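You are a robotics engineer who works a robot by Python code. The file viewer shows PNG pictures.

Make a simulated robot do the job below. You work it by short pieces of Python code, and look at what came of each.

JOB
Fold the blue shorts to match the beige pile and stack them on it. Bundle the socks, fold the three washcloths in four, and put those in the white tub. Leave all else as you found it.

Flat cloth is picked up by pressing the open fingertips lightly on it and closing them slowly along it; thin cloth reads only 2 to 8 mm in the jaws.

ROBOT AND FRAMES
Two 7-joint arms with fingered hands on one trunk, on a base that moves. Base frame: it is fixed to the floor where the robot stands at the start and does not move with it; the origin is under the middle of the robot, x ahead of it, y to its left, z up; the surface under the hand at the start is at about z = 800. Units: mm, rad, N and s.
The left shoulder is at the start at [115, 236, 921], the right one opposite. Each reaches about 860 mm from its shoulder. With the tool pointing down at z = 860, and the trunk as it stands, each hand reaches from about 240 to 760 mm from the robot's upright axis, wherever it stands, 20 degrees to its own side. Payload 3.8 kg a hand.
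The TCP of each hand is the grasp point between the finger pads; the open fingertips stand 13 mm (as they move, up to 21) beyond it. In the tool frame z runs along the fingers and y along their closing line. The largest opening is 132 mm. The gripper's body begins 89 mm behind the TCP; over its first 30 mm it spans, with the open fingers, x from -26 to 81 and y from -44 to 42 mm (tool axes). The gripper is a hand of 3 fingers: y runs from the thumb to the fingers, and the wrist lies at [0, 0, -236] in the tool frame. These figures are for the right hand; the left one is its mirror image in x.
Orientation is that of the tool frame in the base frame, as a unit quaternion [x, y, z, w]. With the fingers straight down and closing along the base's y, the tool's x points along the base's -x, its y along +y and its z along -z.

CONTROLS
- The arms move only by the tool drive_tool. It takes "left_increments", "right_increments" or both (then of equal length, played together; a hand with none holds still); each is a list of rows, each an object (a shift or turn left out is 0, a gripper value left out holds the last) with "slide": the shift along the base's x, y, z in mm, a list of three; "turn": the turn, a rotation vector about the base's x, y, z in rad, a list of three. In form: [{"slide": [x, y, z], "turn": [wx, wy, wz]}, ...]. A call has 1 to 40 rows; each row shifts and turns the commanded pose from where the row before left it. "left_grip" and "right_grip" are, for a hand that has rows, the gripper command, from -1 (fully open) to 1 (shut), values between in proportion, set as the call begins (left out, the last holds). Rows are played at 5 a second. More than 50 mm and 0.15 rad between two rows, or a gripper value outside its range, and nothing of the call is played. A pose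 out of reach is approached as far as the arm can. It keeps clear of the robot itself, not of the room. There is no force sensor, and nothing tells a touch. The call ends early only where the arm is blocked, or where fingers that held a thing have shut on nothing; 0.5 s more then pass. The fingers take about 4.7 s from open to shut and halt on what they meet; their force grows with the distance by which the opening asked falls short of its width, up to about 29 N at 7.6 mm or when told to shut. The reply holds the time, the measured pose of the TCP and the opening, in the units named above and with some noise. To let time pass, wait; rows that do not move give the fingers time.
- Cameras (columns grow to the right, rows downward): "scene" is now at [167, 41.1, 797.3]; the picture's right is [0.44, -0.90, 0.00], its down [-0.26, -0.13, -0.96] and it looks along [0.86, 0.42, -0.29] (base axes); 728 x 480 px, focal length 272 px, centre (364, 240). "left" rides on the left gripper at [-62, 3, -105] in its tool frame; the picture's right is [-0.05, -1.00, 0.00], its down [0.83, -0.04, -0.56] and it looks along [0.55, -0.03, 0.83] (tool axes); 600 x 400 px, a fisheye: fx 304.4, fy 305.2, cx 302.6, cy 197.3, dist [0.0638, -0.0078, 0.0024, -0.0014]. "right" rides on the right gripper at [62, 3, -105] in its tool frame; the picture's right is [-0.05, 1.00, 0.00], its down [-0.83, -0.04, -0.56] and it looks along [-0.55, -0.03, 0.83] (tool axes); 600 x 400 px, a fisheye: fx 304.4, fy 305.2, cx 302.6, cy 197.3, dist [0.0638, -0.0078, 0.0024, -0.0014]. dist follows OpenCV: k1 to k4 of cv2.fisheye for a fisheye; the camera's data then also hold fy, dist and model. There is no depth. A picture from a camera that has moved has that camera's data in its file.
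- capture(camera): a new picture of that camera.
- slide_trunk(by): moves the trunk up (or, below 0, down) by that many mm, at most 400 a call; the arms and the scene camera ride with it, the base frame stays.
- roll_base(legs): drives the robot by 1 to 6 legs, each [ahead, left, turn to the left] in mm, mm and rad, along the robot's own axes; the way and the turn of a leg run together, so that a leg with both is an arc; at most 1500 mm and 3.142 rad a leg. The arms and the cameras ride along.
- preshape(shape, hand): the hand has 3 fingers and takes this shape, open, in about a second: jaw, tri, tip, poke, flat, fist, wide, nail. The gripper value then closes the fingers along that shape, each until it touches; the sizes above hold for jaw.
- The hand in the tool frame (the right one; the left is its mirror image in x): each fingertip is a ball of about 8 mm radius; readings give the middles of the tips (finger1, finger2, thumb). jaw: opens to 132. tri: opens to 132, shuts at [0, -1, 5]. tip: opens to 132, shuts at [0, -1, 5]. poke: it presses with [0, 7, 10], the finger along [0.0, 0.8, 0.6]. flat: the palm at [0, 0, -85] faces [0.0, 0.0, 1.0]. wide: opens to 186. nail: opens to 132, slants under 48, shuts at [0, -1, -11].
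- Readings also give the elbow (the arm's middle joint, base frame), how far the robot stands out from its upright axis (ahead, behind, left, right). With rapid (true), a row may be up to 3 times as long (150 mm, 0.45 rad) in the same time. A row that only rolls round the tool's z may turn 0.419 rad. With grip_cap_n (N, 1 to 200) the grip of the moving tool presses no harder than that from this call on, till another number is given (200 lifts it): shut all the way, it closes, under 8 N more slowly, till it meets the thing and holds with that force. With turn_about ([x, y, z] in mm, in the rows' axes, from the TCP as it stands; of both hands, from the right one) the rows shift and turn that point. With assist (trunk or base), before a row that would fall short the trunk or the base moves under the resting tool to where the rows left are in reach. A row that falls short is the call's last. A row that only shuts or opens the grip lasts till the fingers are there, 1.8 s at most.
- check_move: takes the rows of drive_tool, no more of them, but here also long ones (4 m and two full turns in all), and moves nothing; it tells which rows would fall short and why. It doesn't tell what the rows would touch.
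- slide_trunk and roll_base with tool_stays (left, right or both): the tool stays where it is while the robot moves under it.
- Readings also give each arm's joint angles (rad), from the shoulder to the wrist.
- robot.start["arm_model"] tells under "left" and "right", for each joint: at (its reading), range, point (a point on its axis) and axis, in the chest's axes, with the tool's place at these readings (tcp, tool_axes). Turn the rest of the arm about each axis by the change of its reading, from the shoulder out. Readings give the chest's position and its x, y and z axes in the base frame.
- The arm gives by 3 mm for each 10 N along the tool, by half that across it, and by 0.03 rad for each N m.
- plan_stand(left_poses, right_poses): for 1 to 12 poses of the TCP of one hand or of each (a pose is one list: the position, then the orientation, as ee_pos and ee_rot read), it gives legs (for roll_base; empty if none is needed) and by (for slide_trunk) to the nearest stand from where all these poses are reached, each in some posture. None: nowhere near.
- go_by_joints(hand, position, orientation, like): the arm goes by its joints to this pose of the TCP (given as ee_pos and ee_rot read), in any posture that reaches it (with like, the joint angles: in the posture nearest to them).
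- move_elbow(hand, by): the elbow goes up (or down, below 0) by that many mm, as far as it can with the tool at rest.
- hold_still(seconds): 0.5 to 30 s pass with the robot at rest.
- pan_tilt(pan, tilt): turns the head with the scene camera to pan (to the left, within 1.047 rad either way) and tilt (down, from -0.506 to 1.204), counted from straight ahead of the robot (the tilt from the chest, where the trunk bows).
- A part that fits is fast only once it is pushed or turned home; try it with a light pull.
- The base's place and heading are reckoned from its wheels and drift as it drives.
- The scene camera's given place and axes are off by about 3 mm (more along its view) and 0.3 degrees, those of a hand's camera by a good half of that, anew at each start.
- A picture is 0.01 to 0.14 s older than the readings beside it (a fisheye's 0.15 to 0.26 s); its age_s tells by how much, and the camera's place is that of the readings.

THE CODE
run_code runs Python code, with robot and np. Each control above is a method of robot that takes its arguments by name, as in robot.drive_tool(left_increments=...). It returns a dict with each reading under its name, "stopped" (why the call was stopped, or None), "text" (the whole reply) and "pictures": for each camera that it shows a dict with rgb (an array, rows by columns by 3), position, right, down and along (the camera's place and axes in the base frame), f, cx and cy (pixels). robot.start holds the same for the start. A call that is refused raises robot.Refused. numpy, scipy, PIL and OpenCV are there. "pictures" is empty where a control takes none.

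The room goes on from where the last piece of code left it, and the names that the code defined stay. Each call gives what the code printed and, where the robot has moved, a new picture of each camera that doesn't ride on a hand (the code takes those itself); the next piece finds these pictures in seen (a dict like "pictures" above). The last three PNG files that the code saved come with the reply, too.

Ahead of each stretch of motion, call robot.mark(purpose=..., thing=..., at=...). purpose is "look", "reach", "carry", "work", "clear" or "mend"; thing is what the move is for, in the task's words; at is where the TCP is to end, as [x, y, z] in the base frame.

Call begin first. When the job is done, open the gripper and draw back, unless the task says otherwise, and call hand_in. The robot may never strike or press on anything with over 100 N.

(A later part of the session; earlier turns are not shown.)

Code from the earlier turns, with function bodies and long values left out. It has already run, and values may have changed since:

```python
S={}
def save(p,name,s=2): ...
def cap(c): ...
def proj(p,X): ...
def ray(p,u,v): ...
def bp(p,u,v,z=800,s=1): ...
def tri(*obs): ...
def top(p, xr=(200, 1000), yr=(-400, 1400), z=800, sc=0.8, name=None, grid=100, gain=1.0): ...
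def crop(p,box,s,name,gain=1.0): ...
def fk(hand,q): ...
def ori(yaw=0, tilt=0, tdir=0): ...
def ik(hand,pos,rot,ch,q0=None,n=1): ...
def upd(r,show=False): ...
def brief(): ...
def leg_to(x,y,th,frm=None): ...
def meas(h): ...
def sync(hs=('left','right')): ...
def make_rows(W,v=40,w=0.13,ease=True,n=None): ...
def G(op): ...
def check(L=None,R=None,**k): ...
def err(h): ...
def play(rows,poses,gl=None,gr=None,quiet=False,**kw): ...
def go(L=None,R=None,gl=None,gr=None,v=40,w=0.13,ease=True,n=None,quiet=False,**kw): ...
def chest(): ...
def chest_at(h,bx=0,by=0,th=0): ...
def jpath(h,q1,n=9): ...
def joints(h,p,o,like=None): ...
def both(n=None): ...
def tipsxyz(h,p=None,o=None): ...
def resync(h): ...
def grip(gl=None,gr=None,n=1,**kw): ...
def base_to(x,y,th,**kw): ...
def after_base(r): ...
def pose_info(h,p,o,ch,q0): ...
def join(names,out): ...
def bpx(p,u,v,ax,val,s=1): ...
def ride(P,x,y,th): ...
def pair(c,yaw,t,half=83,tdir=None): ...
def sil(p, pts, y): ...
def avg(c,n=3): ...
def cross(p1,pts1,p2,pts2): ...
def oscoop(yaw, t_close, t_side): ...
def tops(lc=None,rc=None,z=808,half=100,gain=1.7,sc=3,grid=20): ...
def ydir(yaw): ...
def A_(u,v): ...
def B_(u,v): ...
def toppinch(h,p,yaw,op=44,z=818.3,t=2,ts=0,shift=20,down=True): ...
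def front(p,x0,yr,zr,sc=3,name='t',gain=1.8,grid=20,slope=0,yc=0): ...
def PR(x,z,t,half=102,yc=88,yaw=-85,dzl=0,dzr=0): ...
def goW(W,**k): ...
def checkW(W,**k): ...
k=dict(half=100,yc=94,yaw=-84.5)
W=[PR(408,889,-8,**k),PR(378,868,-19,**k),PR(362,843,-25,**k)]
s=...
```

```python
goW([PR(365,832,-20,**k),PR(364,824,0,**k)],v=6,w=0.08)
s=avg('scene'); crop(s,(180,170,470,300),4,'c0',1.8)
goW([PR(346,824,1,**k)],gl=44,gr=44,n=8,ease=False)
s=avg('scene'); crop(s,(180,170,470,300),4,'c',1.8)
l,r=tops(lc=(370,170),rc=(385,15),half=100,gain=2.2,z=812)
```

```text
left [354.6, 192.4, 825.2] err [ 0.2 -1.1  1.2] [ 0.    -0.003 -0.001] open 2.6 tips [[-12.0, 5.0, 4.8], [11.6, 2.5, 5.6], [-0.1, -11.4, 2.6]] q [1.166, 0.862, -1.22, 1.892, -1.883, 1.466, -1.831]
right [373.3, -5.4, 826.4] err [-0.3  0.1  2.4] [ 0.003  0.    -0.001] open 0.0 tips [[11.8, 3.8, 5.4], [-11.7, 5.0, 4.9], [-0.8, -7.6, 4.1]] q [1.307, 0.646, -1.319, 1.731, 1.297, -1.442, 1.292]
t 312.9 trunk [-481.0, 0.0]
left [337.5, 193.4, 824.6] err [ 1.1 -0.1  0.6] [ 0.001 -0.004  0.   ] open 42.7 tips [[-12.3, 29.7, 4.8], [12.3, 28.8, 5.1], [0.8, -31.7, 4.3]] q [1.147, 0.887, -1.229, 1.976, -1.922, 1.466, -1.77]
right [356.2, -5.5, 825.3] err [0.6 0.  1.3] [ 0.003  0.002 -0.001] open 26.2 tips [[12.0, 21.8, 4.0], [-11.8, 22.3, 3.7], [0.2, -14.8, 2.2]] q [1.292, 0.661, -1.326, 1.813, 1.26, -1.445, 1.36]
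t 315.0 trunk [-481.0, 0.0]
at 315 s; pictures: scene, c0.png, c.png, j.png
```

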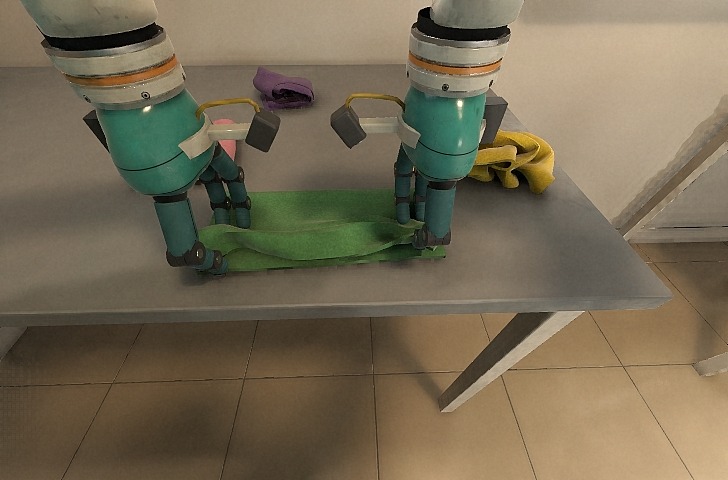

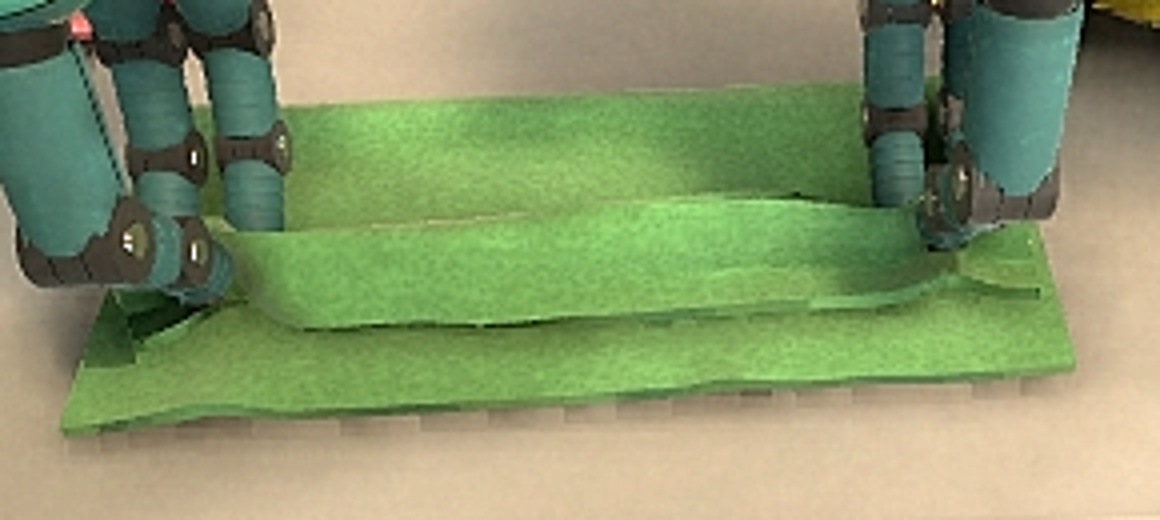

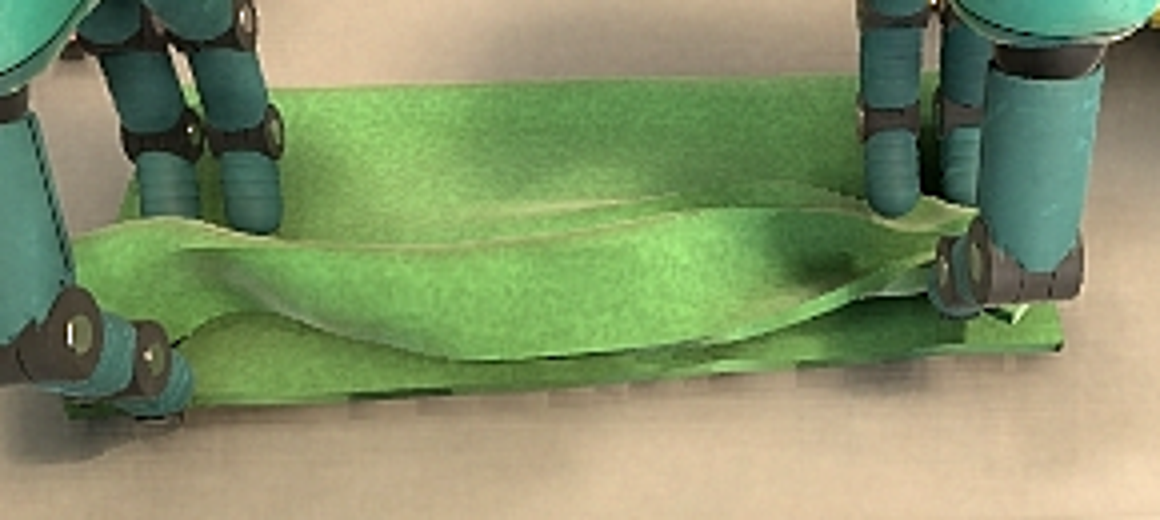

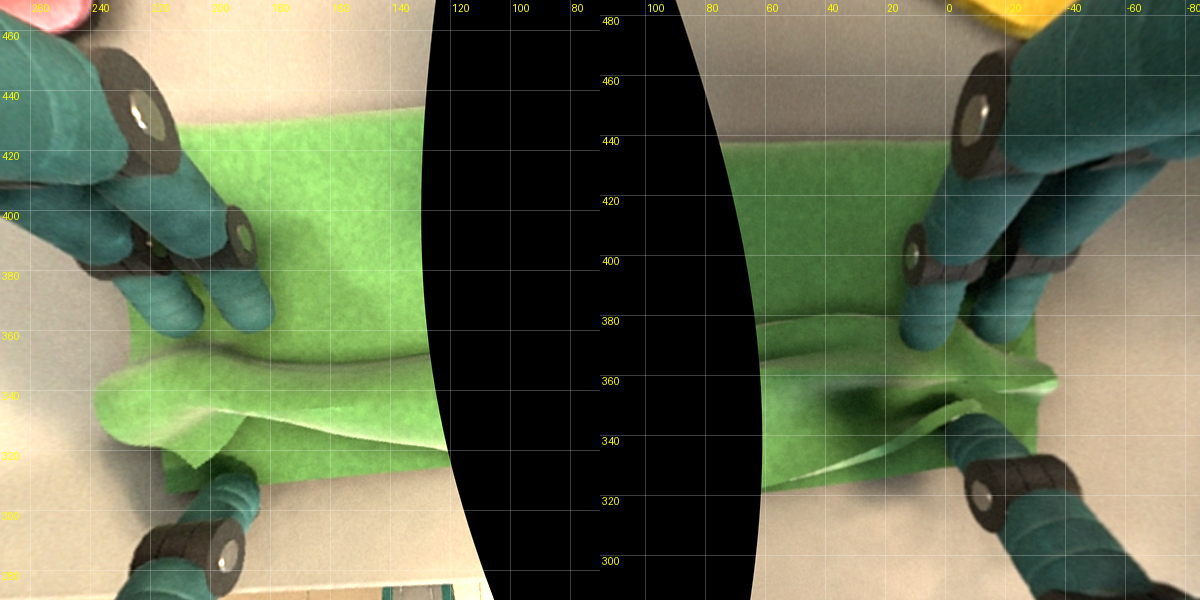

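```python
goW([PR(348,852,1,**k)],v=12,quiet=True)
goW([PR(362,857,1,**k),PR(367,850,1,**k)],gl=22,gr=22,n=4,quiet=True)
goW([PR(366,824.3,1,dzr=1,**k)],v=8)
s=avg('scene'); crop(s,(180,170,470,300),4,'c0',1.8)
goW([PR(352,824.3,1.5,dzr=1,**k)],gl=52,gr=52,n=6,ease=False)
s=avg('scene'); crop(s,(180,170,470,300),4,'c',1.8)
l,r=tops(lc=(370,170),rc=(385,15),half=100,gain=2.2,z=812)
```

```text
left [357.3, 192.9, 826.2] err [ 0.9 -0.6  1.9] [-0.001 -0.002  0.   ] open 22.1 tips [[-12.2, 19.4, 5.1], [12.4, 18.3, 4.7], [-0.2, -18.8, 4.4]] q [1.168, 0.866, -1.223, 1.897, -1.899, 1.461, -1.824]
right [375.9, -5.7, 826.1] err [ 0.3 -0.2  0.8] [ 0.003  0.005 -0.001] open 21.6 tips [[11.8, 19.4, 4.7], [-11.5, 19.4, 5.7], [0.1, -19.8, 4.1]] q [1.297, 0.648, -1.309, 1.735, 1.278, -1.445, 1.293]
t 319.0 trunk [-481.0, 0.0]
left [343.6, 193.1, 825.2] err [ 1.2 -0.4  0.9] [0.    0.002 0.   ] open 29.5 tips [[-12.2, 17.6, 4.1], [11.6, 17.8, 3.8], [0.3, -20.7, 2.4]] q [1.154, 0.881, -1.229, 1.957, -1.92, 1.463, -1.78]
right [361.9, -5.9, 825.3] err [ 0.3 -0.4  0. ] [ 0.001  0.004 -0.001] open 19.2 tips [[11.8, 13.7, 2.7], [-11.6, 12.1, 3.9], [-0.6, -13.4, 1.7]] q [1.3, 0.661, -1.335, 1.799, 1.262, -1.435, 1.349]
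t 320.7 trunk [-481.0, 0.0]
at 321 s; pictures: scene, c0.png, c.png, j.png
```

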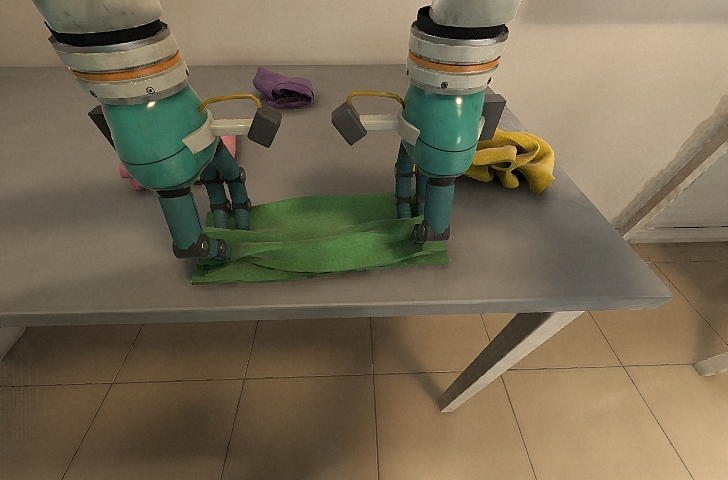

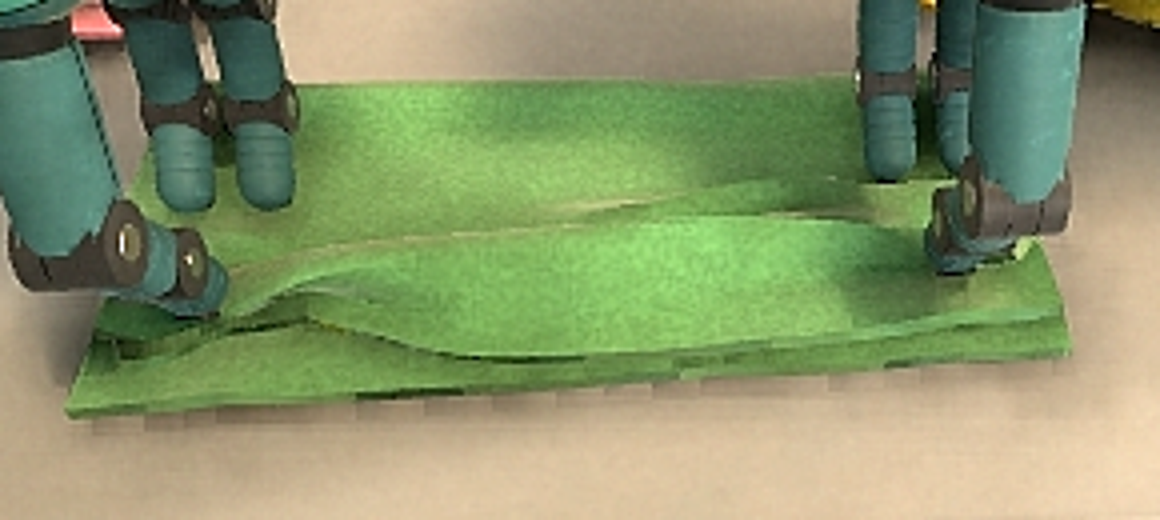

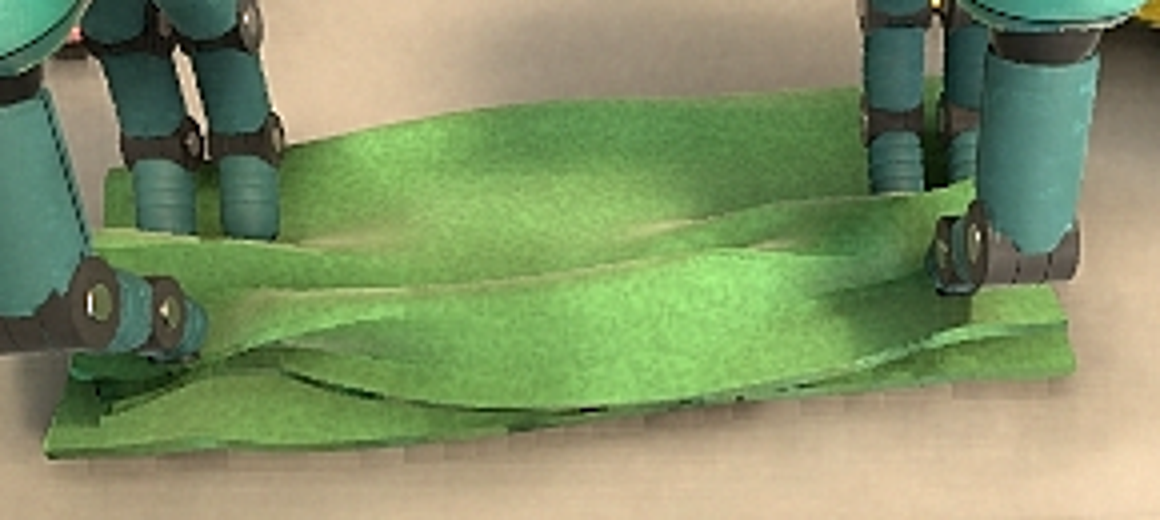

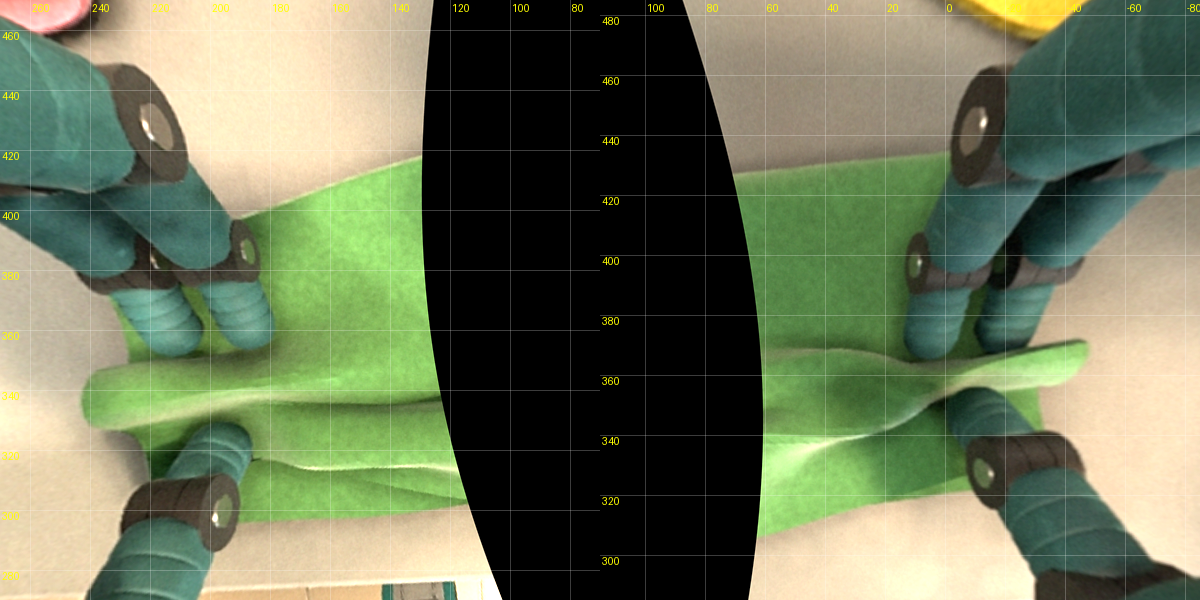

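```python
robot.mark(purpose="mend", thing="green washcloth", at=[352,94,880])
goW([PR(352,835,1.5,dzr=1,**k)],n=5,ease=False,quiet=True)
goW([PR(350,880,1.5,**k)],v=14)
s=avg('scene'); crop(s,(170,170,470,310),4,'c',1.8)
l,r=tops(lc=(370,170),rc=(385,15),half=100,gain=2.2,z=812)
```

```text
left [341.5, 192.7, 880.7] err [ 1.1 -0.8  0.7] [ 0.    -0.001 -0.001] open 52.1 tips [[-12.6, 33.4, 6.0], [12.6, 33.2, 5.2], [-0.1, -36.6, 4.1]] q [1.23, 0.929, -1.166, 2.028, -1.808, 1.541, -1.754]
right [359.4, -6.0, 880.2] err [-0.2 -0.5  0.2] [0.001 0.004 0.   ] open 51.4 tips [[12.5, 33.8, 5.0], [-12.4, 33.0, 6.0], [0.7, -34.8, 3.4]] q [1.37, 0.702, -1.264, 1.868, 1.354, -1.518, 1.375]
t 323.7 trunk [-481.0, 0.0]
at 324 s; pictures: scene, c.png, j.png
```

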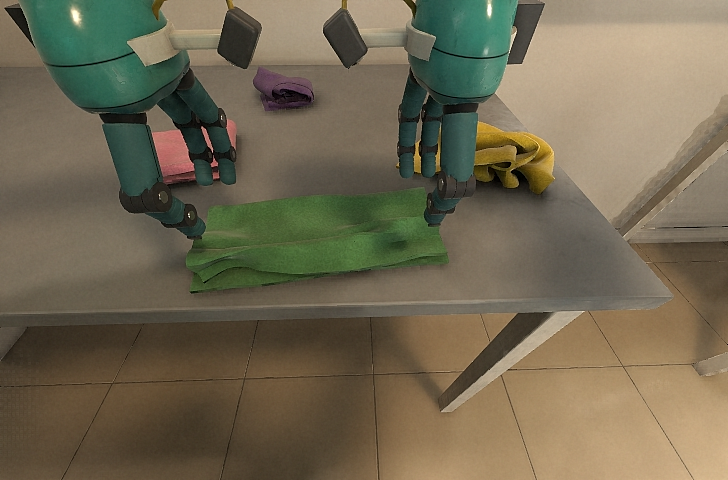

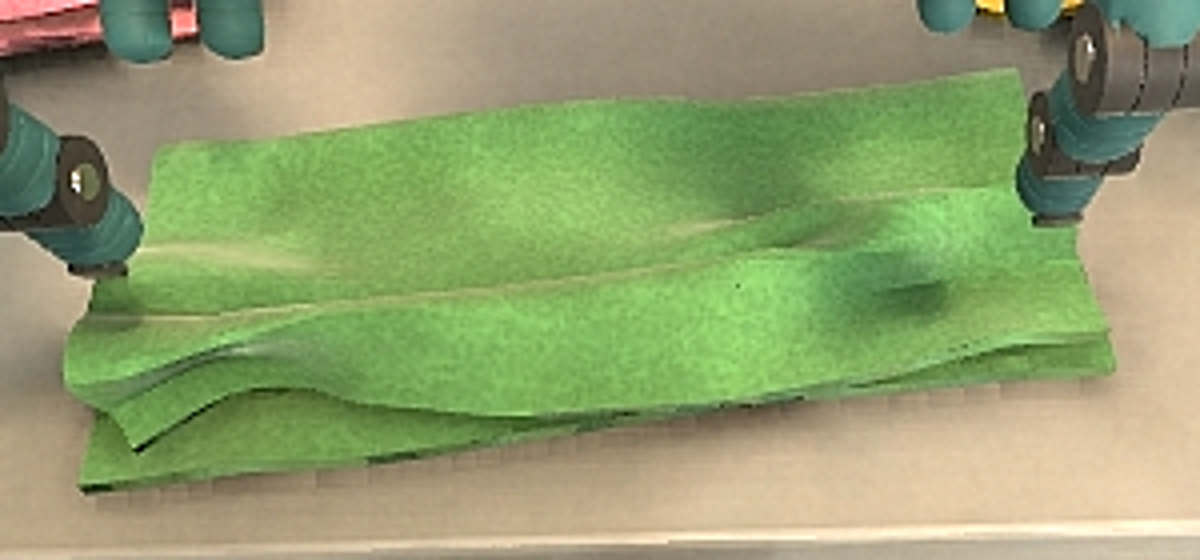

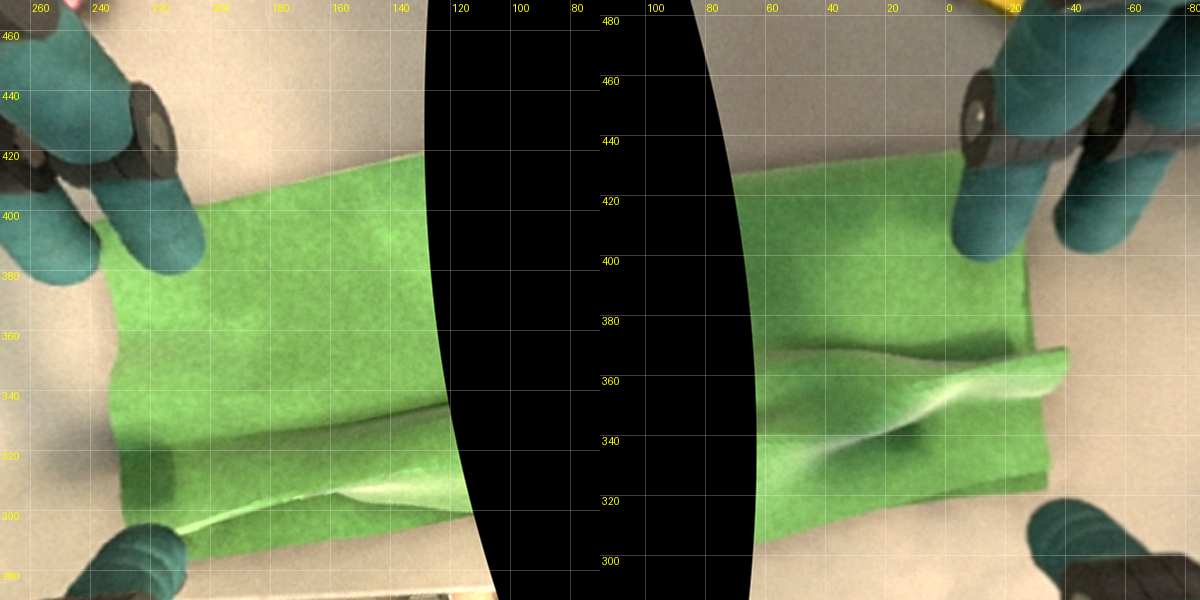

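```python
robot.mark(purpose="mend", thing="green washcloth", at=[330,98,825])
o=oscoop(-82,0,0)
go(L=[((305,202,852),o),((301,202,824.5),o)],R=[((360,-6,852),o),((360,-6,826),o)],v=12)
yd=ydir(-82)
go(L=[(np.array([301,202,824.5])+12*yd,o)],R=[((361,-6,826),o)],gl=0,gr=0,n=9,ease=False,quiet=True)
grip(gl=0,gr=0,n=2)
l,r=both()
```

```text
left [301.6, 201.8, 825.5] err [ 0.6 -0.2  1. ] [ 0.005 -0.004  0.002] open 51.6 tips [[-12.6, 33.4, 6.0], [12.6, 33.2, 5.2], [-0.1, -36.6, 4.1]] q [1.11, 0.939, -1.232, 2.1, -1.932, 1.48, -1.658]
right [360.6, -6.7, 826.3] err [ 0.6 -0.7  0.3] [ 0.004 -0.001 -0.002] open 51.4 tips [[12.5, 33.8, 5.0], [-12.4, 33.0, 6.0], [0.7, -34.8, 3.4]] q [1.292, 0.658, -1.318, 1.787, 1.279, -1.449, 1.29]
t 325.6 trunk [-481.0, 0.0]
left [313.9, 202.9, 825.6] err [ 1.  -0.8  1.1] [ 0.005 -0.004  0.002] open 0.0 [[-12.2, 5.5, 6.0], [12.0, 6.4, 6.1], [0.2, -11.0, 4.4]]
right [361.4, -6.4, 826.5] err [ 0.4 -0.4  0.5] [ 0.004 -0.001 -0.002] open 0.0 [[11.6, 6.2, 5.7], [-12.8, 6.1, 5.0], [0.2, -13.1, 5.2]]
t 328.7
at 329 s; pictures: scene, left.png, right.png
```

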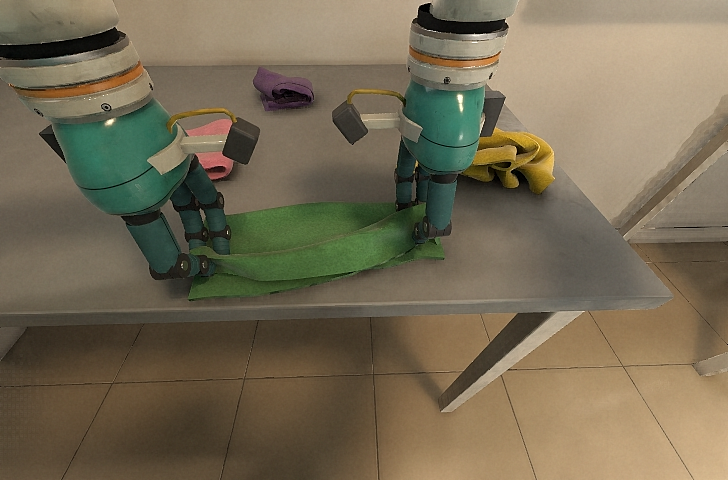

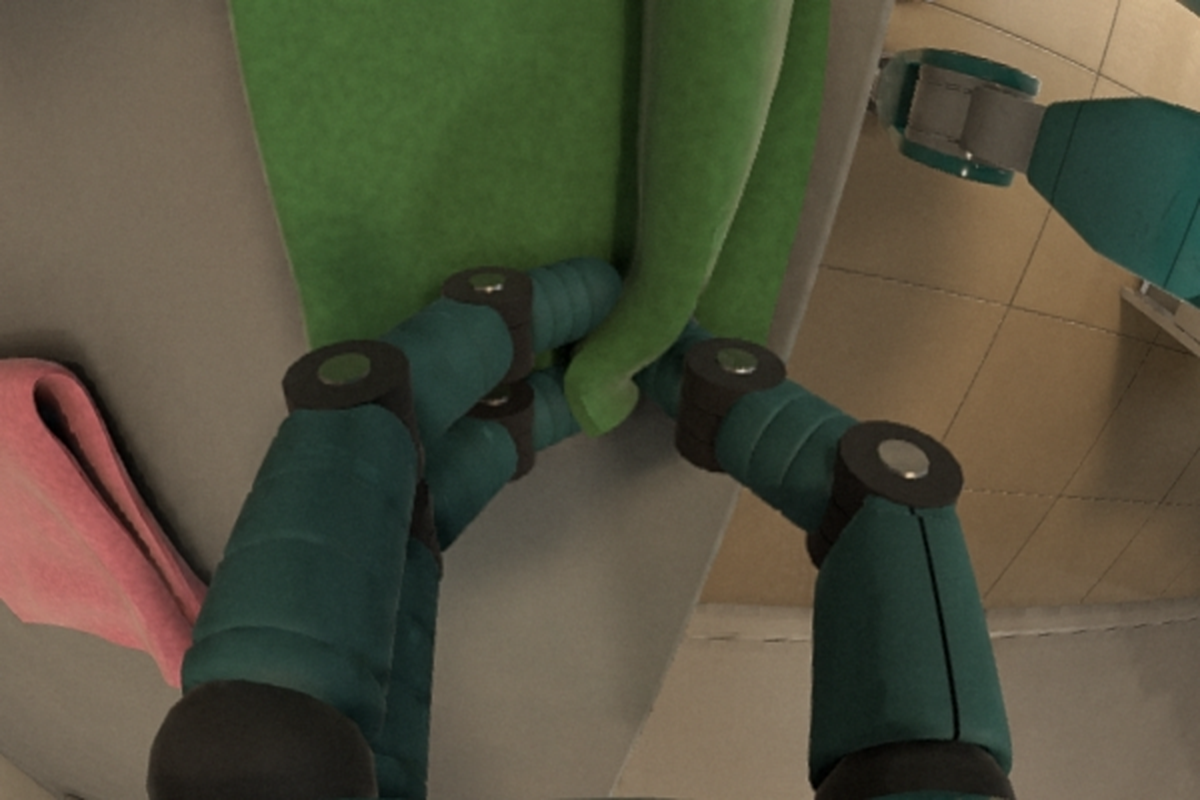

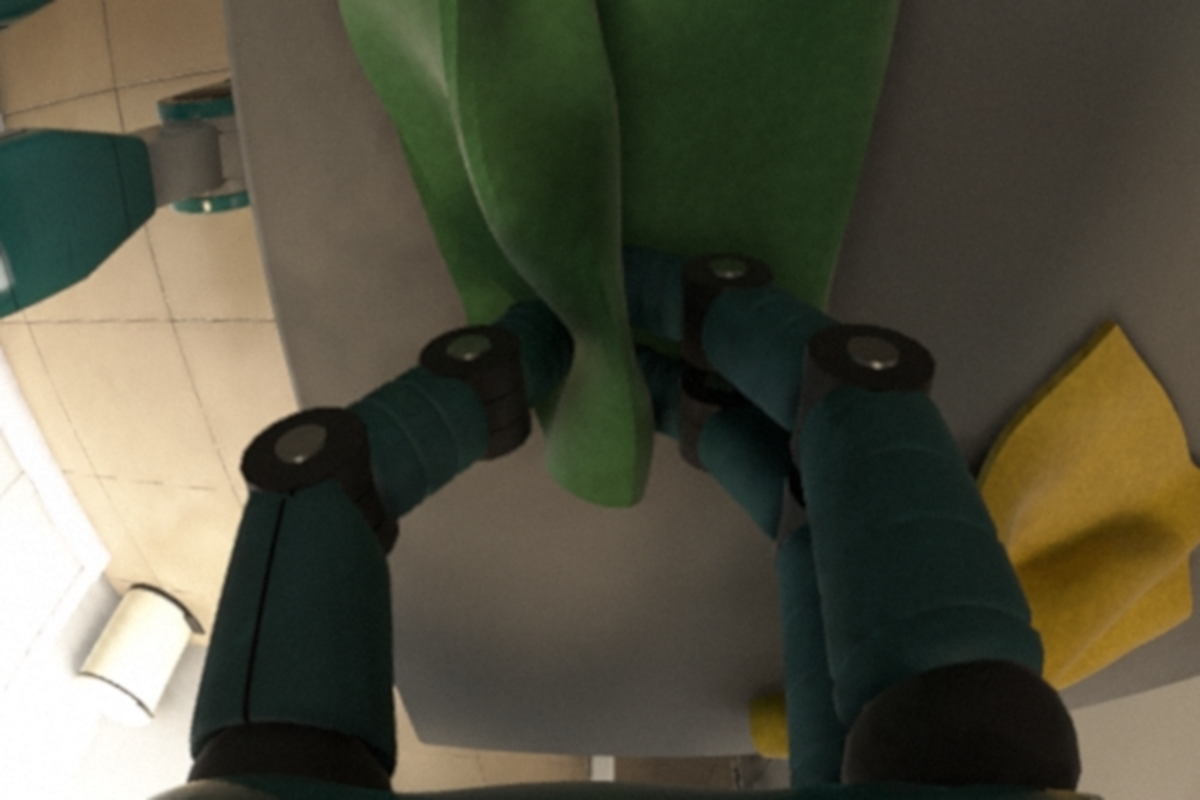

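```python
k=dict(half=105,yc=101,yaw=-87)
W=[PR(375,900,2,half=106,yc=99,yaw=-81),PR(430,1000,6,**k),PR(490,1060,8,**k)]
if checkW(W,v=30):
    goW(W,v=30)
    s=avg('scene'); front(s,495,(-90,290),(790,1020),slope=-0.05,yc=101)
    l,r=both()
```

```text
12 rows: every row is in reach
left fingertips at the last pose, as now bent (base frame): [[492.0, 194.0, 1055.0], [491.0, 218.0, 1055.0], [475.0, 205.0, 1055.0]]
right fingertips at the last pose, as now bent (base frame): [[502.0, 8.0, 1055.0], [503.0, -16.0, 1055.0], [484.0, -5.0, 1053.0]]
left [485.3, 205.6, 1060.5] err [ 0.8 -0.3  0.5] [-0.001  0.001  0.001] open 0.0 tips [[-12.7, 6.6, 5.4], [11.7, 5.7, 5.0], [-0.7, -9.7, 4.3]] q [1.587, 0.866, -1.035, 1.518, -1.634, 1.721, -2.15]
right [496.3, -4.1, 1060.0] err [ 0.8 -0.2  0. ] [-0.002  0.002  0.001] open 0.0 tips [[11.6, 6.2, 5.7], [-12.8, 6.1, 5.0], [0.0, -11.8, 3.9]] q [1.698, 0.663, -1.124, 1.381, 1.518, -1.688, 1.051]
t 331.6 trunk [-481.0, 0.0]
at 332 s; pictures: scene, t.png, left.png, right.png
```

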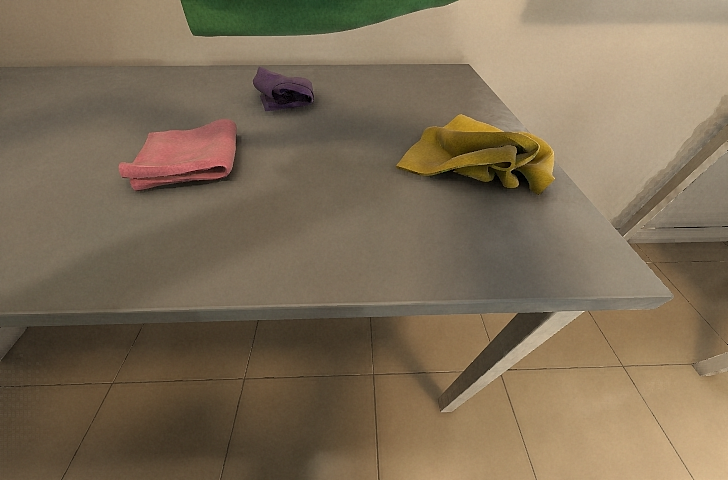

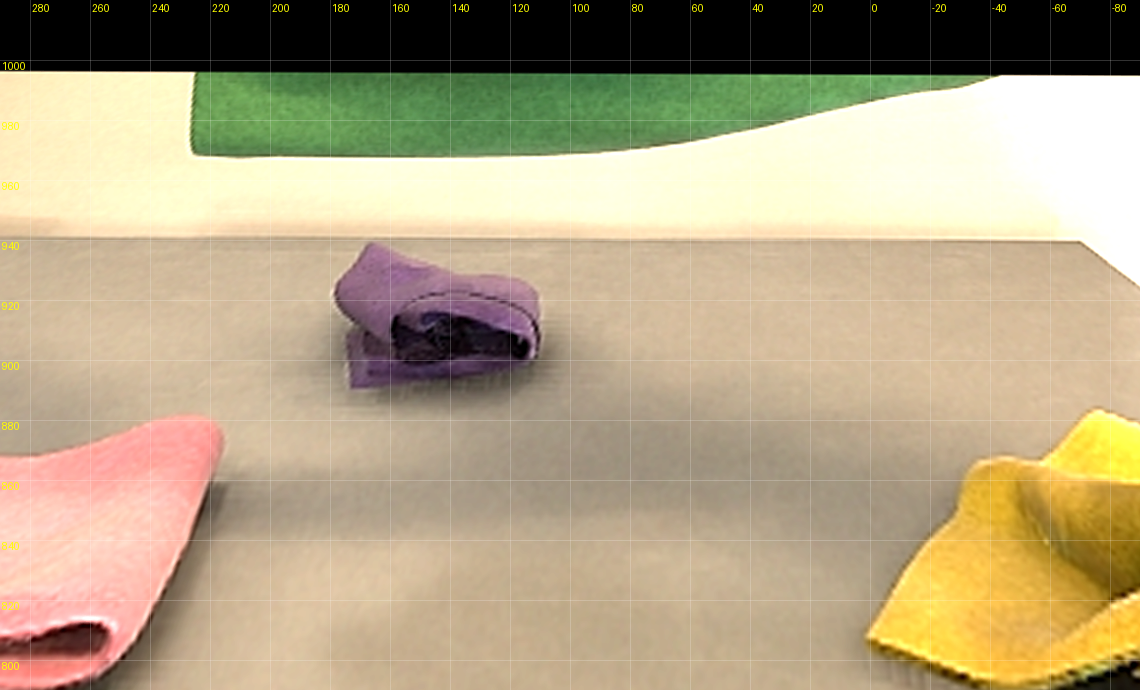

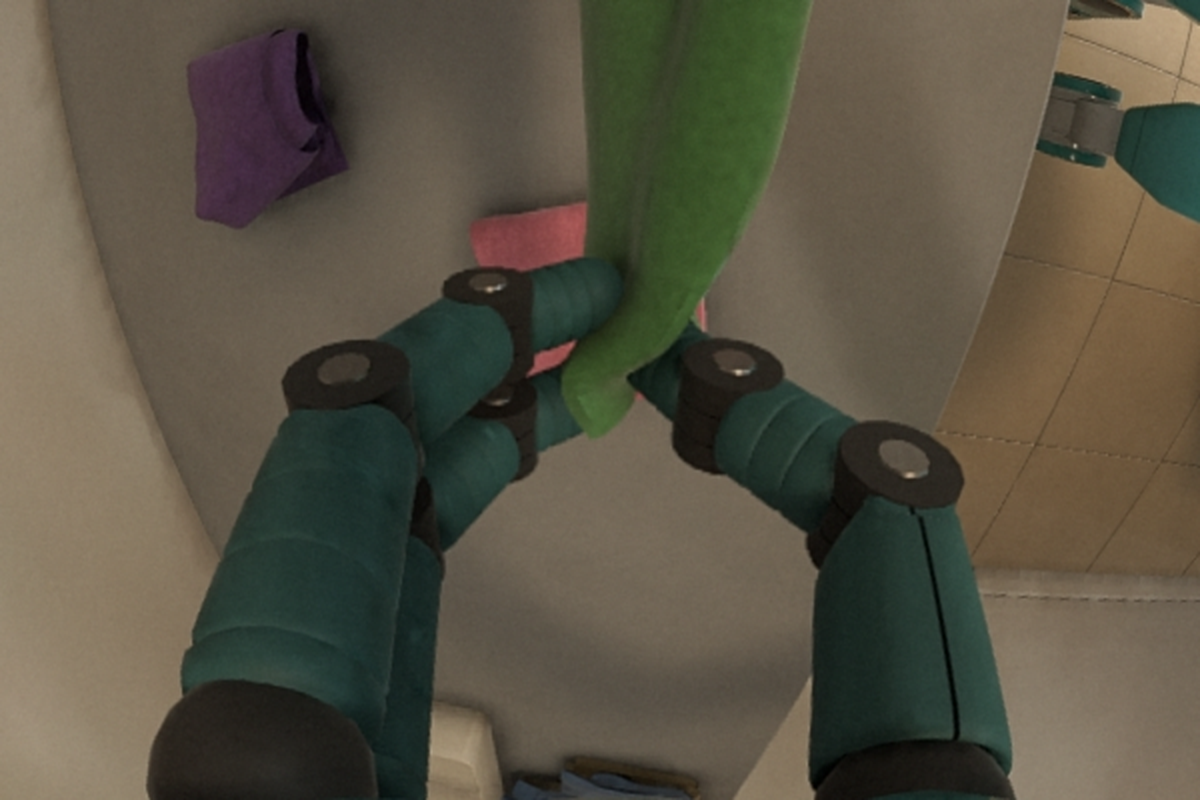

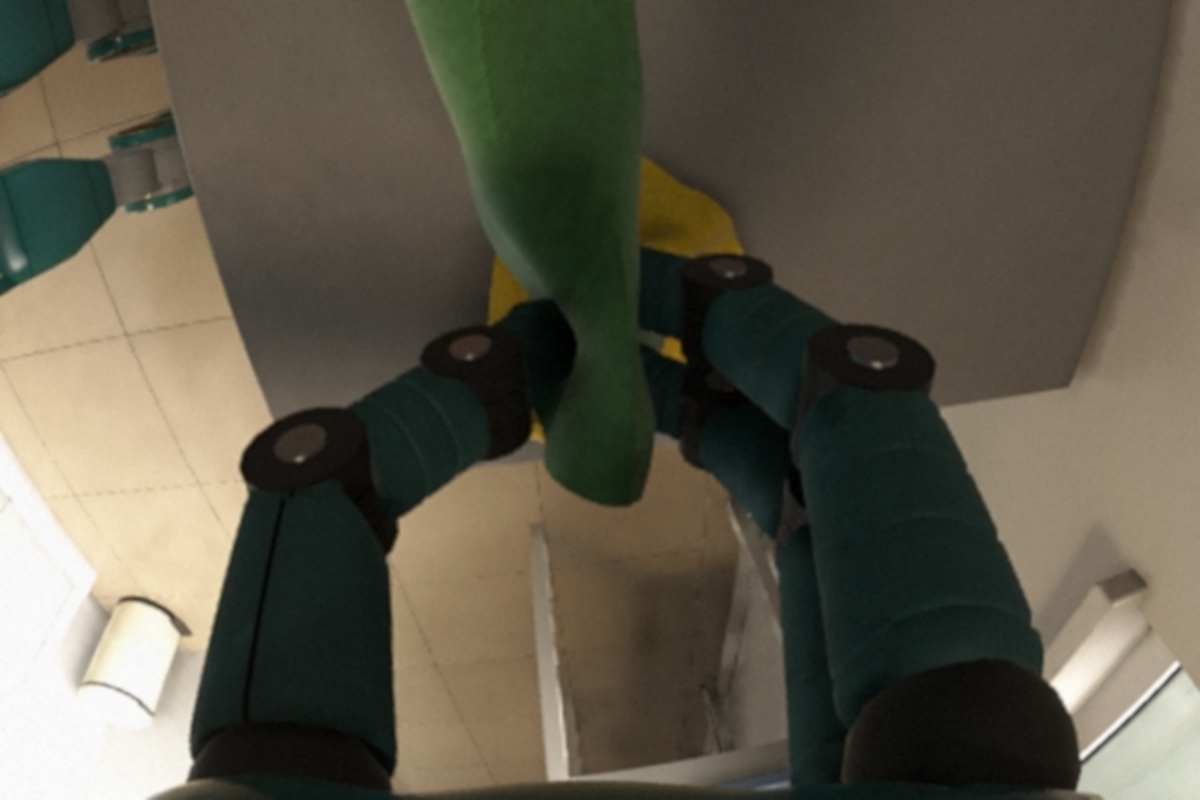

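```python
robot.mark(purpose="look", thing="green washcloth", at=[490,101,1060])
upd(robot.pan_tilt(pan=0.1,tilt=0.35))
s=avg('scene'); front(s,490,(-90,290),(920,1120),slope=-0.05,yc=101,gain=2.2)
```

```text
at 333 s; pictures: scene, t.png
```

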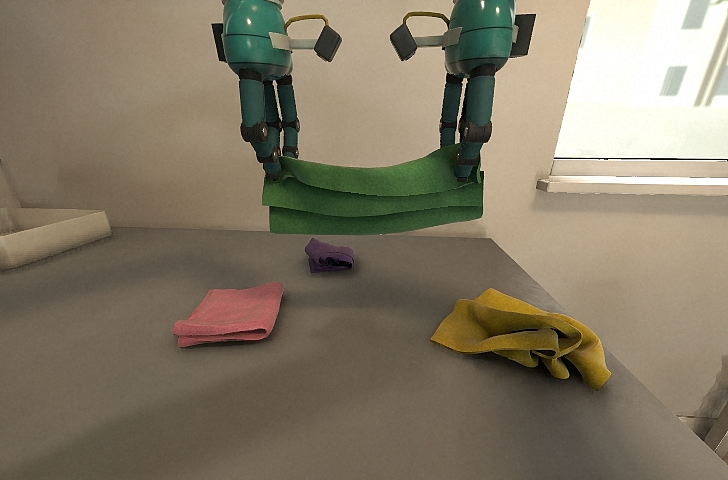

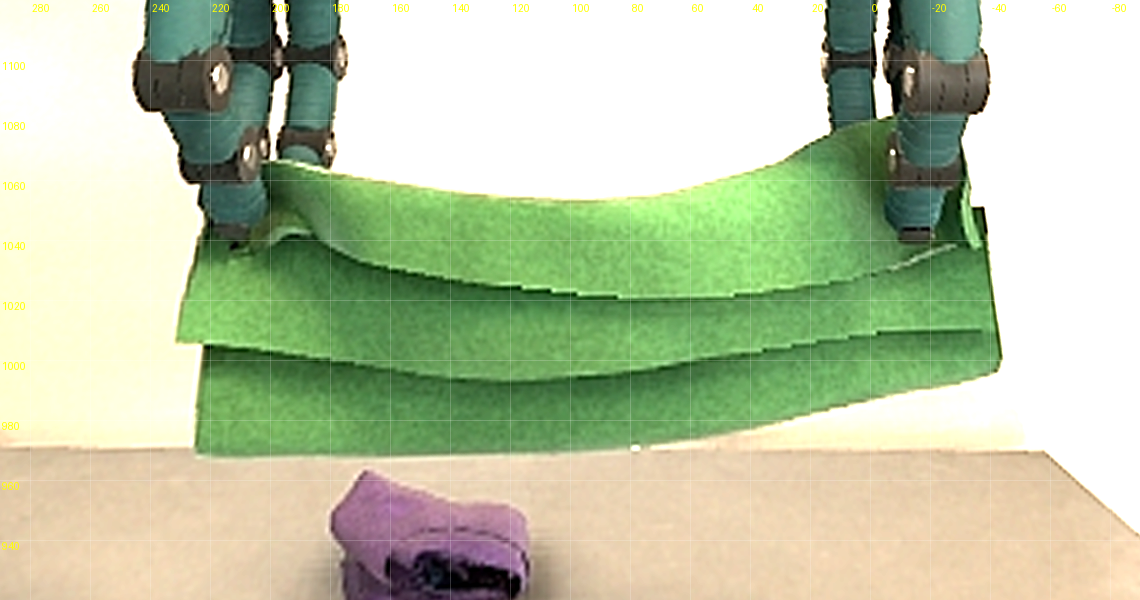

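```python
robot.mark(purpose="mend", thing="green washcloth", at=[265,101,874])
k=dict(half=104,yc=101,yaw=-87)
W=[PR(420,950,4,**k),PR(380,895,0,**k),PR(330,879,-3,**k),PR(266,875,-5,**k)]
ok=checkW(W+[PR(264,829,0,**k),PR(340,828,0,**k)],v=25)
if ok:
    goW(W,v=25)
    upd(robot.pan_tilt(pan=0.1,tilt=0.95))
    s=avg('scene')
    l,r=both()
```

```text
20 rows: every row is in reach
left fingertips at the last pose, as now bent (base frame): [[342.0, 193.0, 823.0], [339.0, 217.0, 823.0], [325.0, 204.0, 824.0]]
right fingertips at the last pose, as now bent (base frame): [[351.0, 9.0, 822.0], [352.0, -15.0, 822.0], [334.0, -4.0, 824.0]]
left [261.4, 204.8, 875.7] err [ 0.8 -0.1  0.7] [-0.     0.     0.004] open 0.0 tips [[-12.7, 6.6, 5.4], [11.7, 5.7, 5.0], [-0.7, -9.7, 4.3]] q [1.155, 1.005, -1.162, 2.229, -1.738, 1.557, -1.686]
right [271.4, -3.5, 875.3] err [-0.  -0.6  0.3] [-0.002 -0.001  0.003] open 0.0 tips [[11.7, 6.2, 5.3], [-12.5, 6.2, 5.1], [0.0, -11.8, 3.9]] q [1.325, 0.691, -1.276, 2.066, 1.41, -1.557, 1.609]
t 336.7 trunk [-481.0, 0.0]
at 338 s; pictures: scene, left.png, right.png
```

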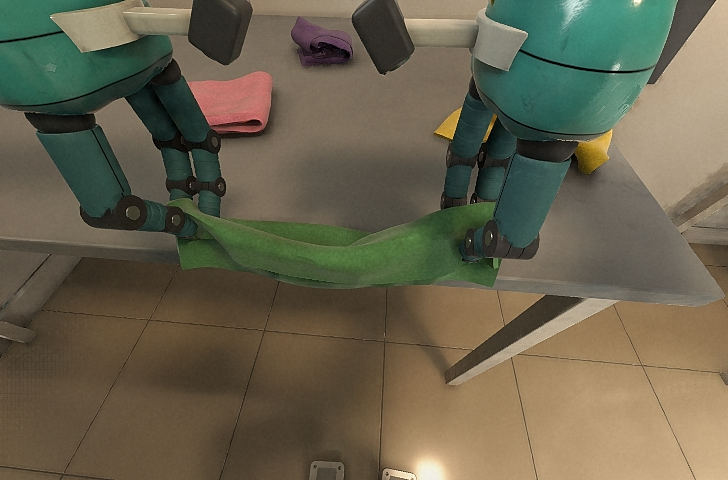

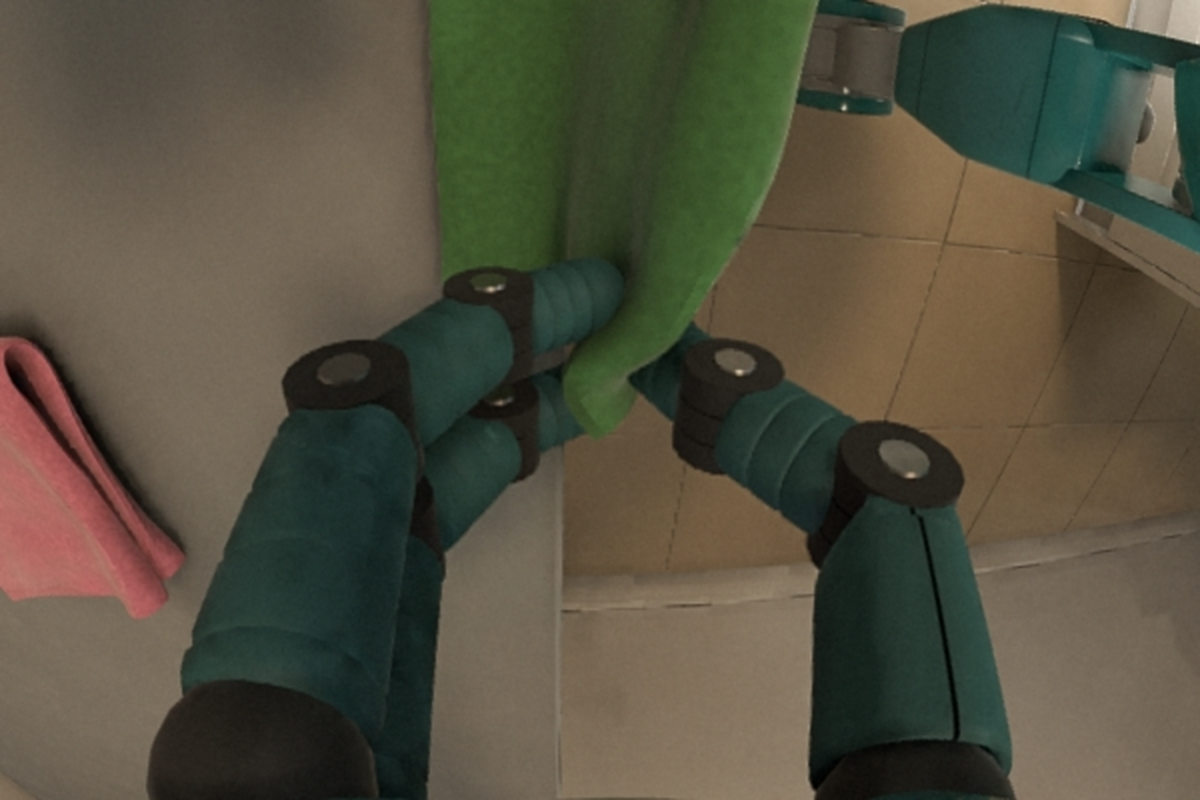

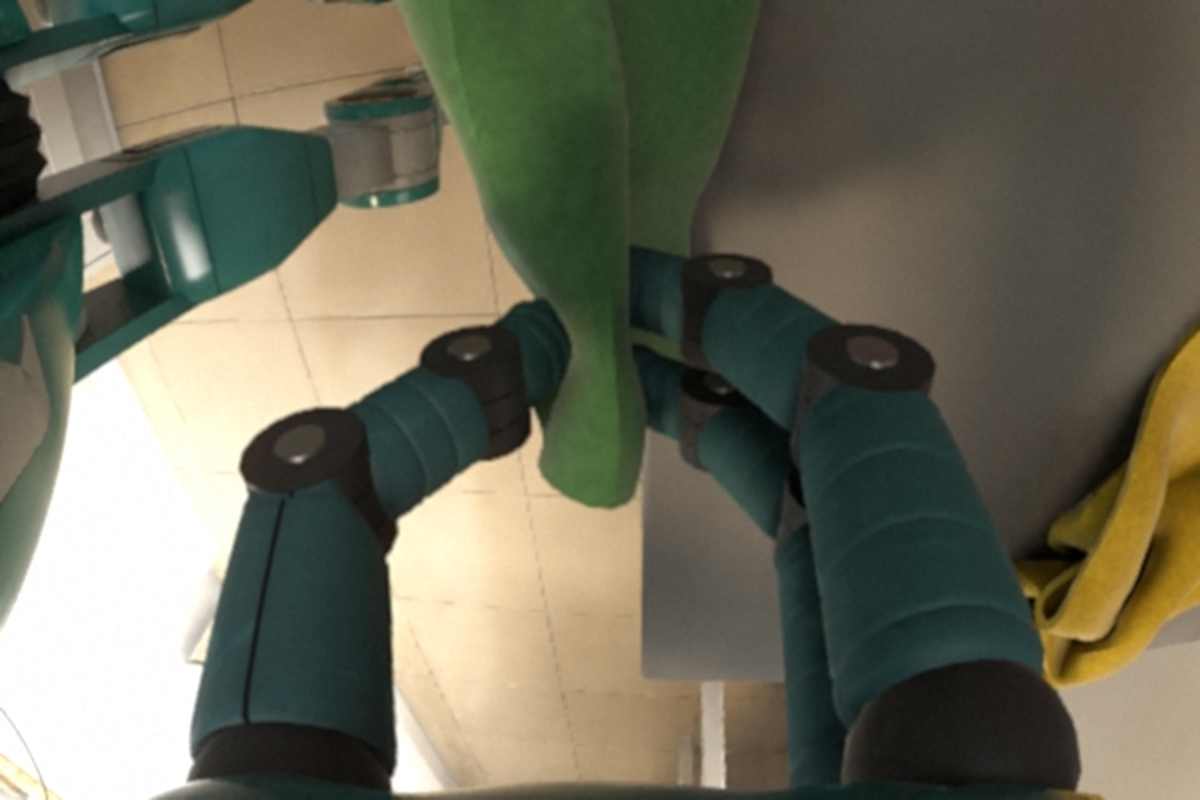

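```python
goW([PR(262,850,-4,**k),PR(266,830,0,**k),PR(300,828,2,half=104,yc=101,yaw=-84),PR(338,828,2,half=105,yc=102,yaw=-81)],v=12)
s=avg('scene'); crop(s,(180,120,540,300),3,'c',1.8)
l,r=tops(lc=(350,180),rc=(370,15),half=100,gain=2.2,z=812)
```

```text
left [321.5, 204.5, 830.2] err [-0.1 -1.2  2.2] [-0.003 -0.002  0.   ] open 0.0 tips [[-12.7, 6.6, 5.4], [11.7, 5.7, 5.0], [-0.7, -9.7, 4.3]] q [1.114, 0.937, -1.21, 2.063, -1.944, 1.477, -1.681]
right [354.0, -1.8, 830.0] err [-0.4 -0.1  2. ] [-0.003  0.003 -0.007] open 0.0 tips [[11.6, 6.2, 6.3], [-12.7, 5.6, 6.3], [0.0, -11.8, 3.9]] q [1.316, 0.658, -1.347, 1.829, 1.26, -1.436, 1.333]
t 341.2 trunk [-481.0, 0.0]
at 341 s; pictures: scene, c.png, j.png
```

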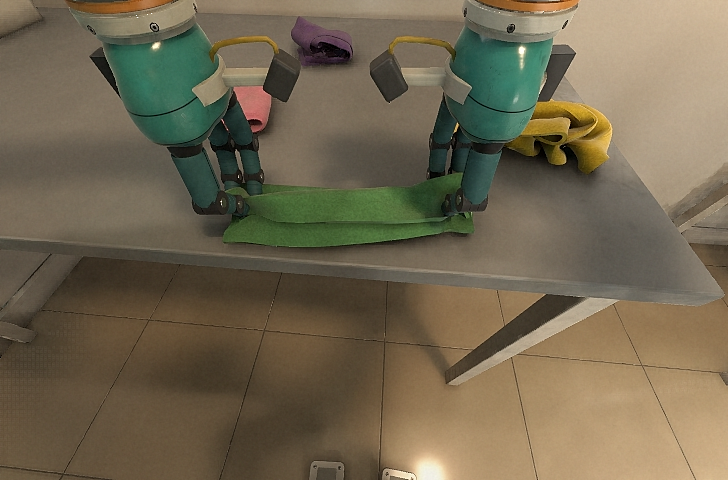

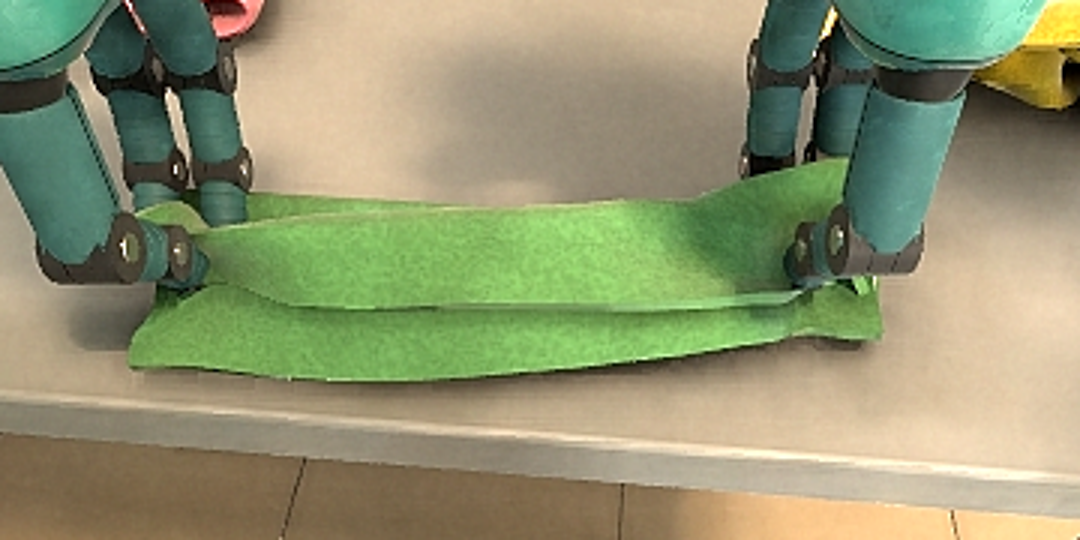

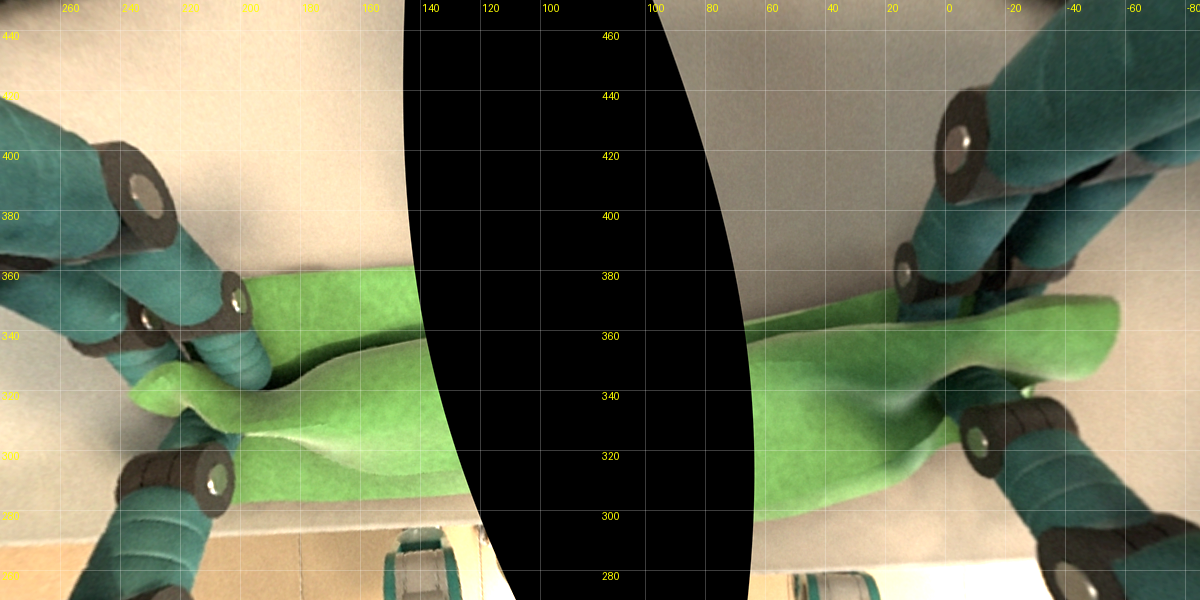

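```python
k=dict(half=105,yc=100,yaw=-81)
goW([PR(318,844,0,**k)],v=8,quiet=True)
goW([PR(318,844,-3,**k)],gl=50,gr=50,n=9,ease=False)
s=avg('scene'); crop(s,(180,120,540,300),3,'c',1.8)
l,r=tops(lc=(350,180),rc=(370,15),half=100,gain=2.2,z=812)
```

```text
left [302.0, 203.2, 845.4] err [ 0.4 -0.5  1.4] [0.004 0.002 0.   ] open 50.9 tips [[-11.9, 32.5, 4.6], [12.6, 32.8, 5.1], [-0.3, -34.1, 4.0]] q [1.131, 0.949, -1.183, 2.079, -1.824, 1.518, -1.684]
right [334.3, -4.2, 844.6] err [-0.1 -0.5  0.6] [-0.001 -0.001  0.   ] open 51.1 tips [[11.6, 32.7, 3.9], [-11.7, 33.4, 4.6], [0.8, -35.3, 4.0]] q [1.326, 0.667, -1.319, 1.852, 1.358, -1.487, 1.328]
t 344.7 trunk [-481.0, 0.0]
at 345 s; pictures: scene, c.png, j.png
```

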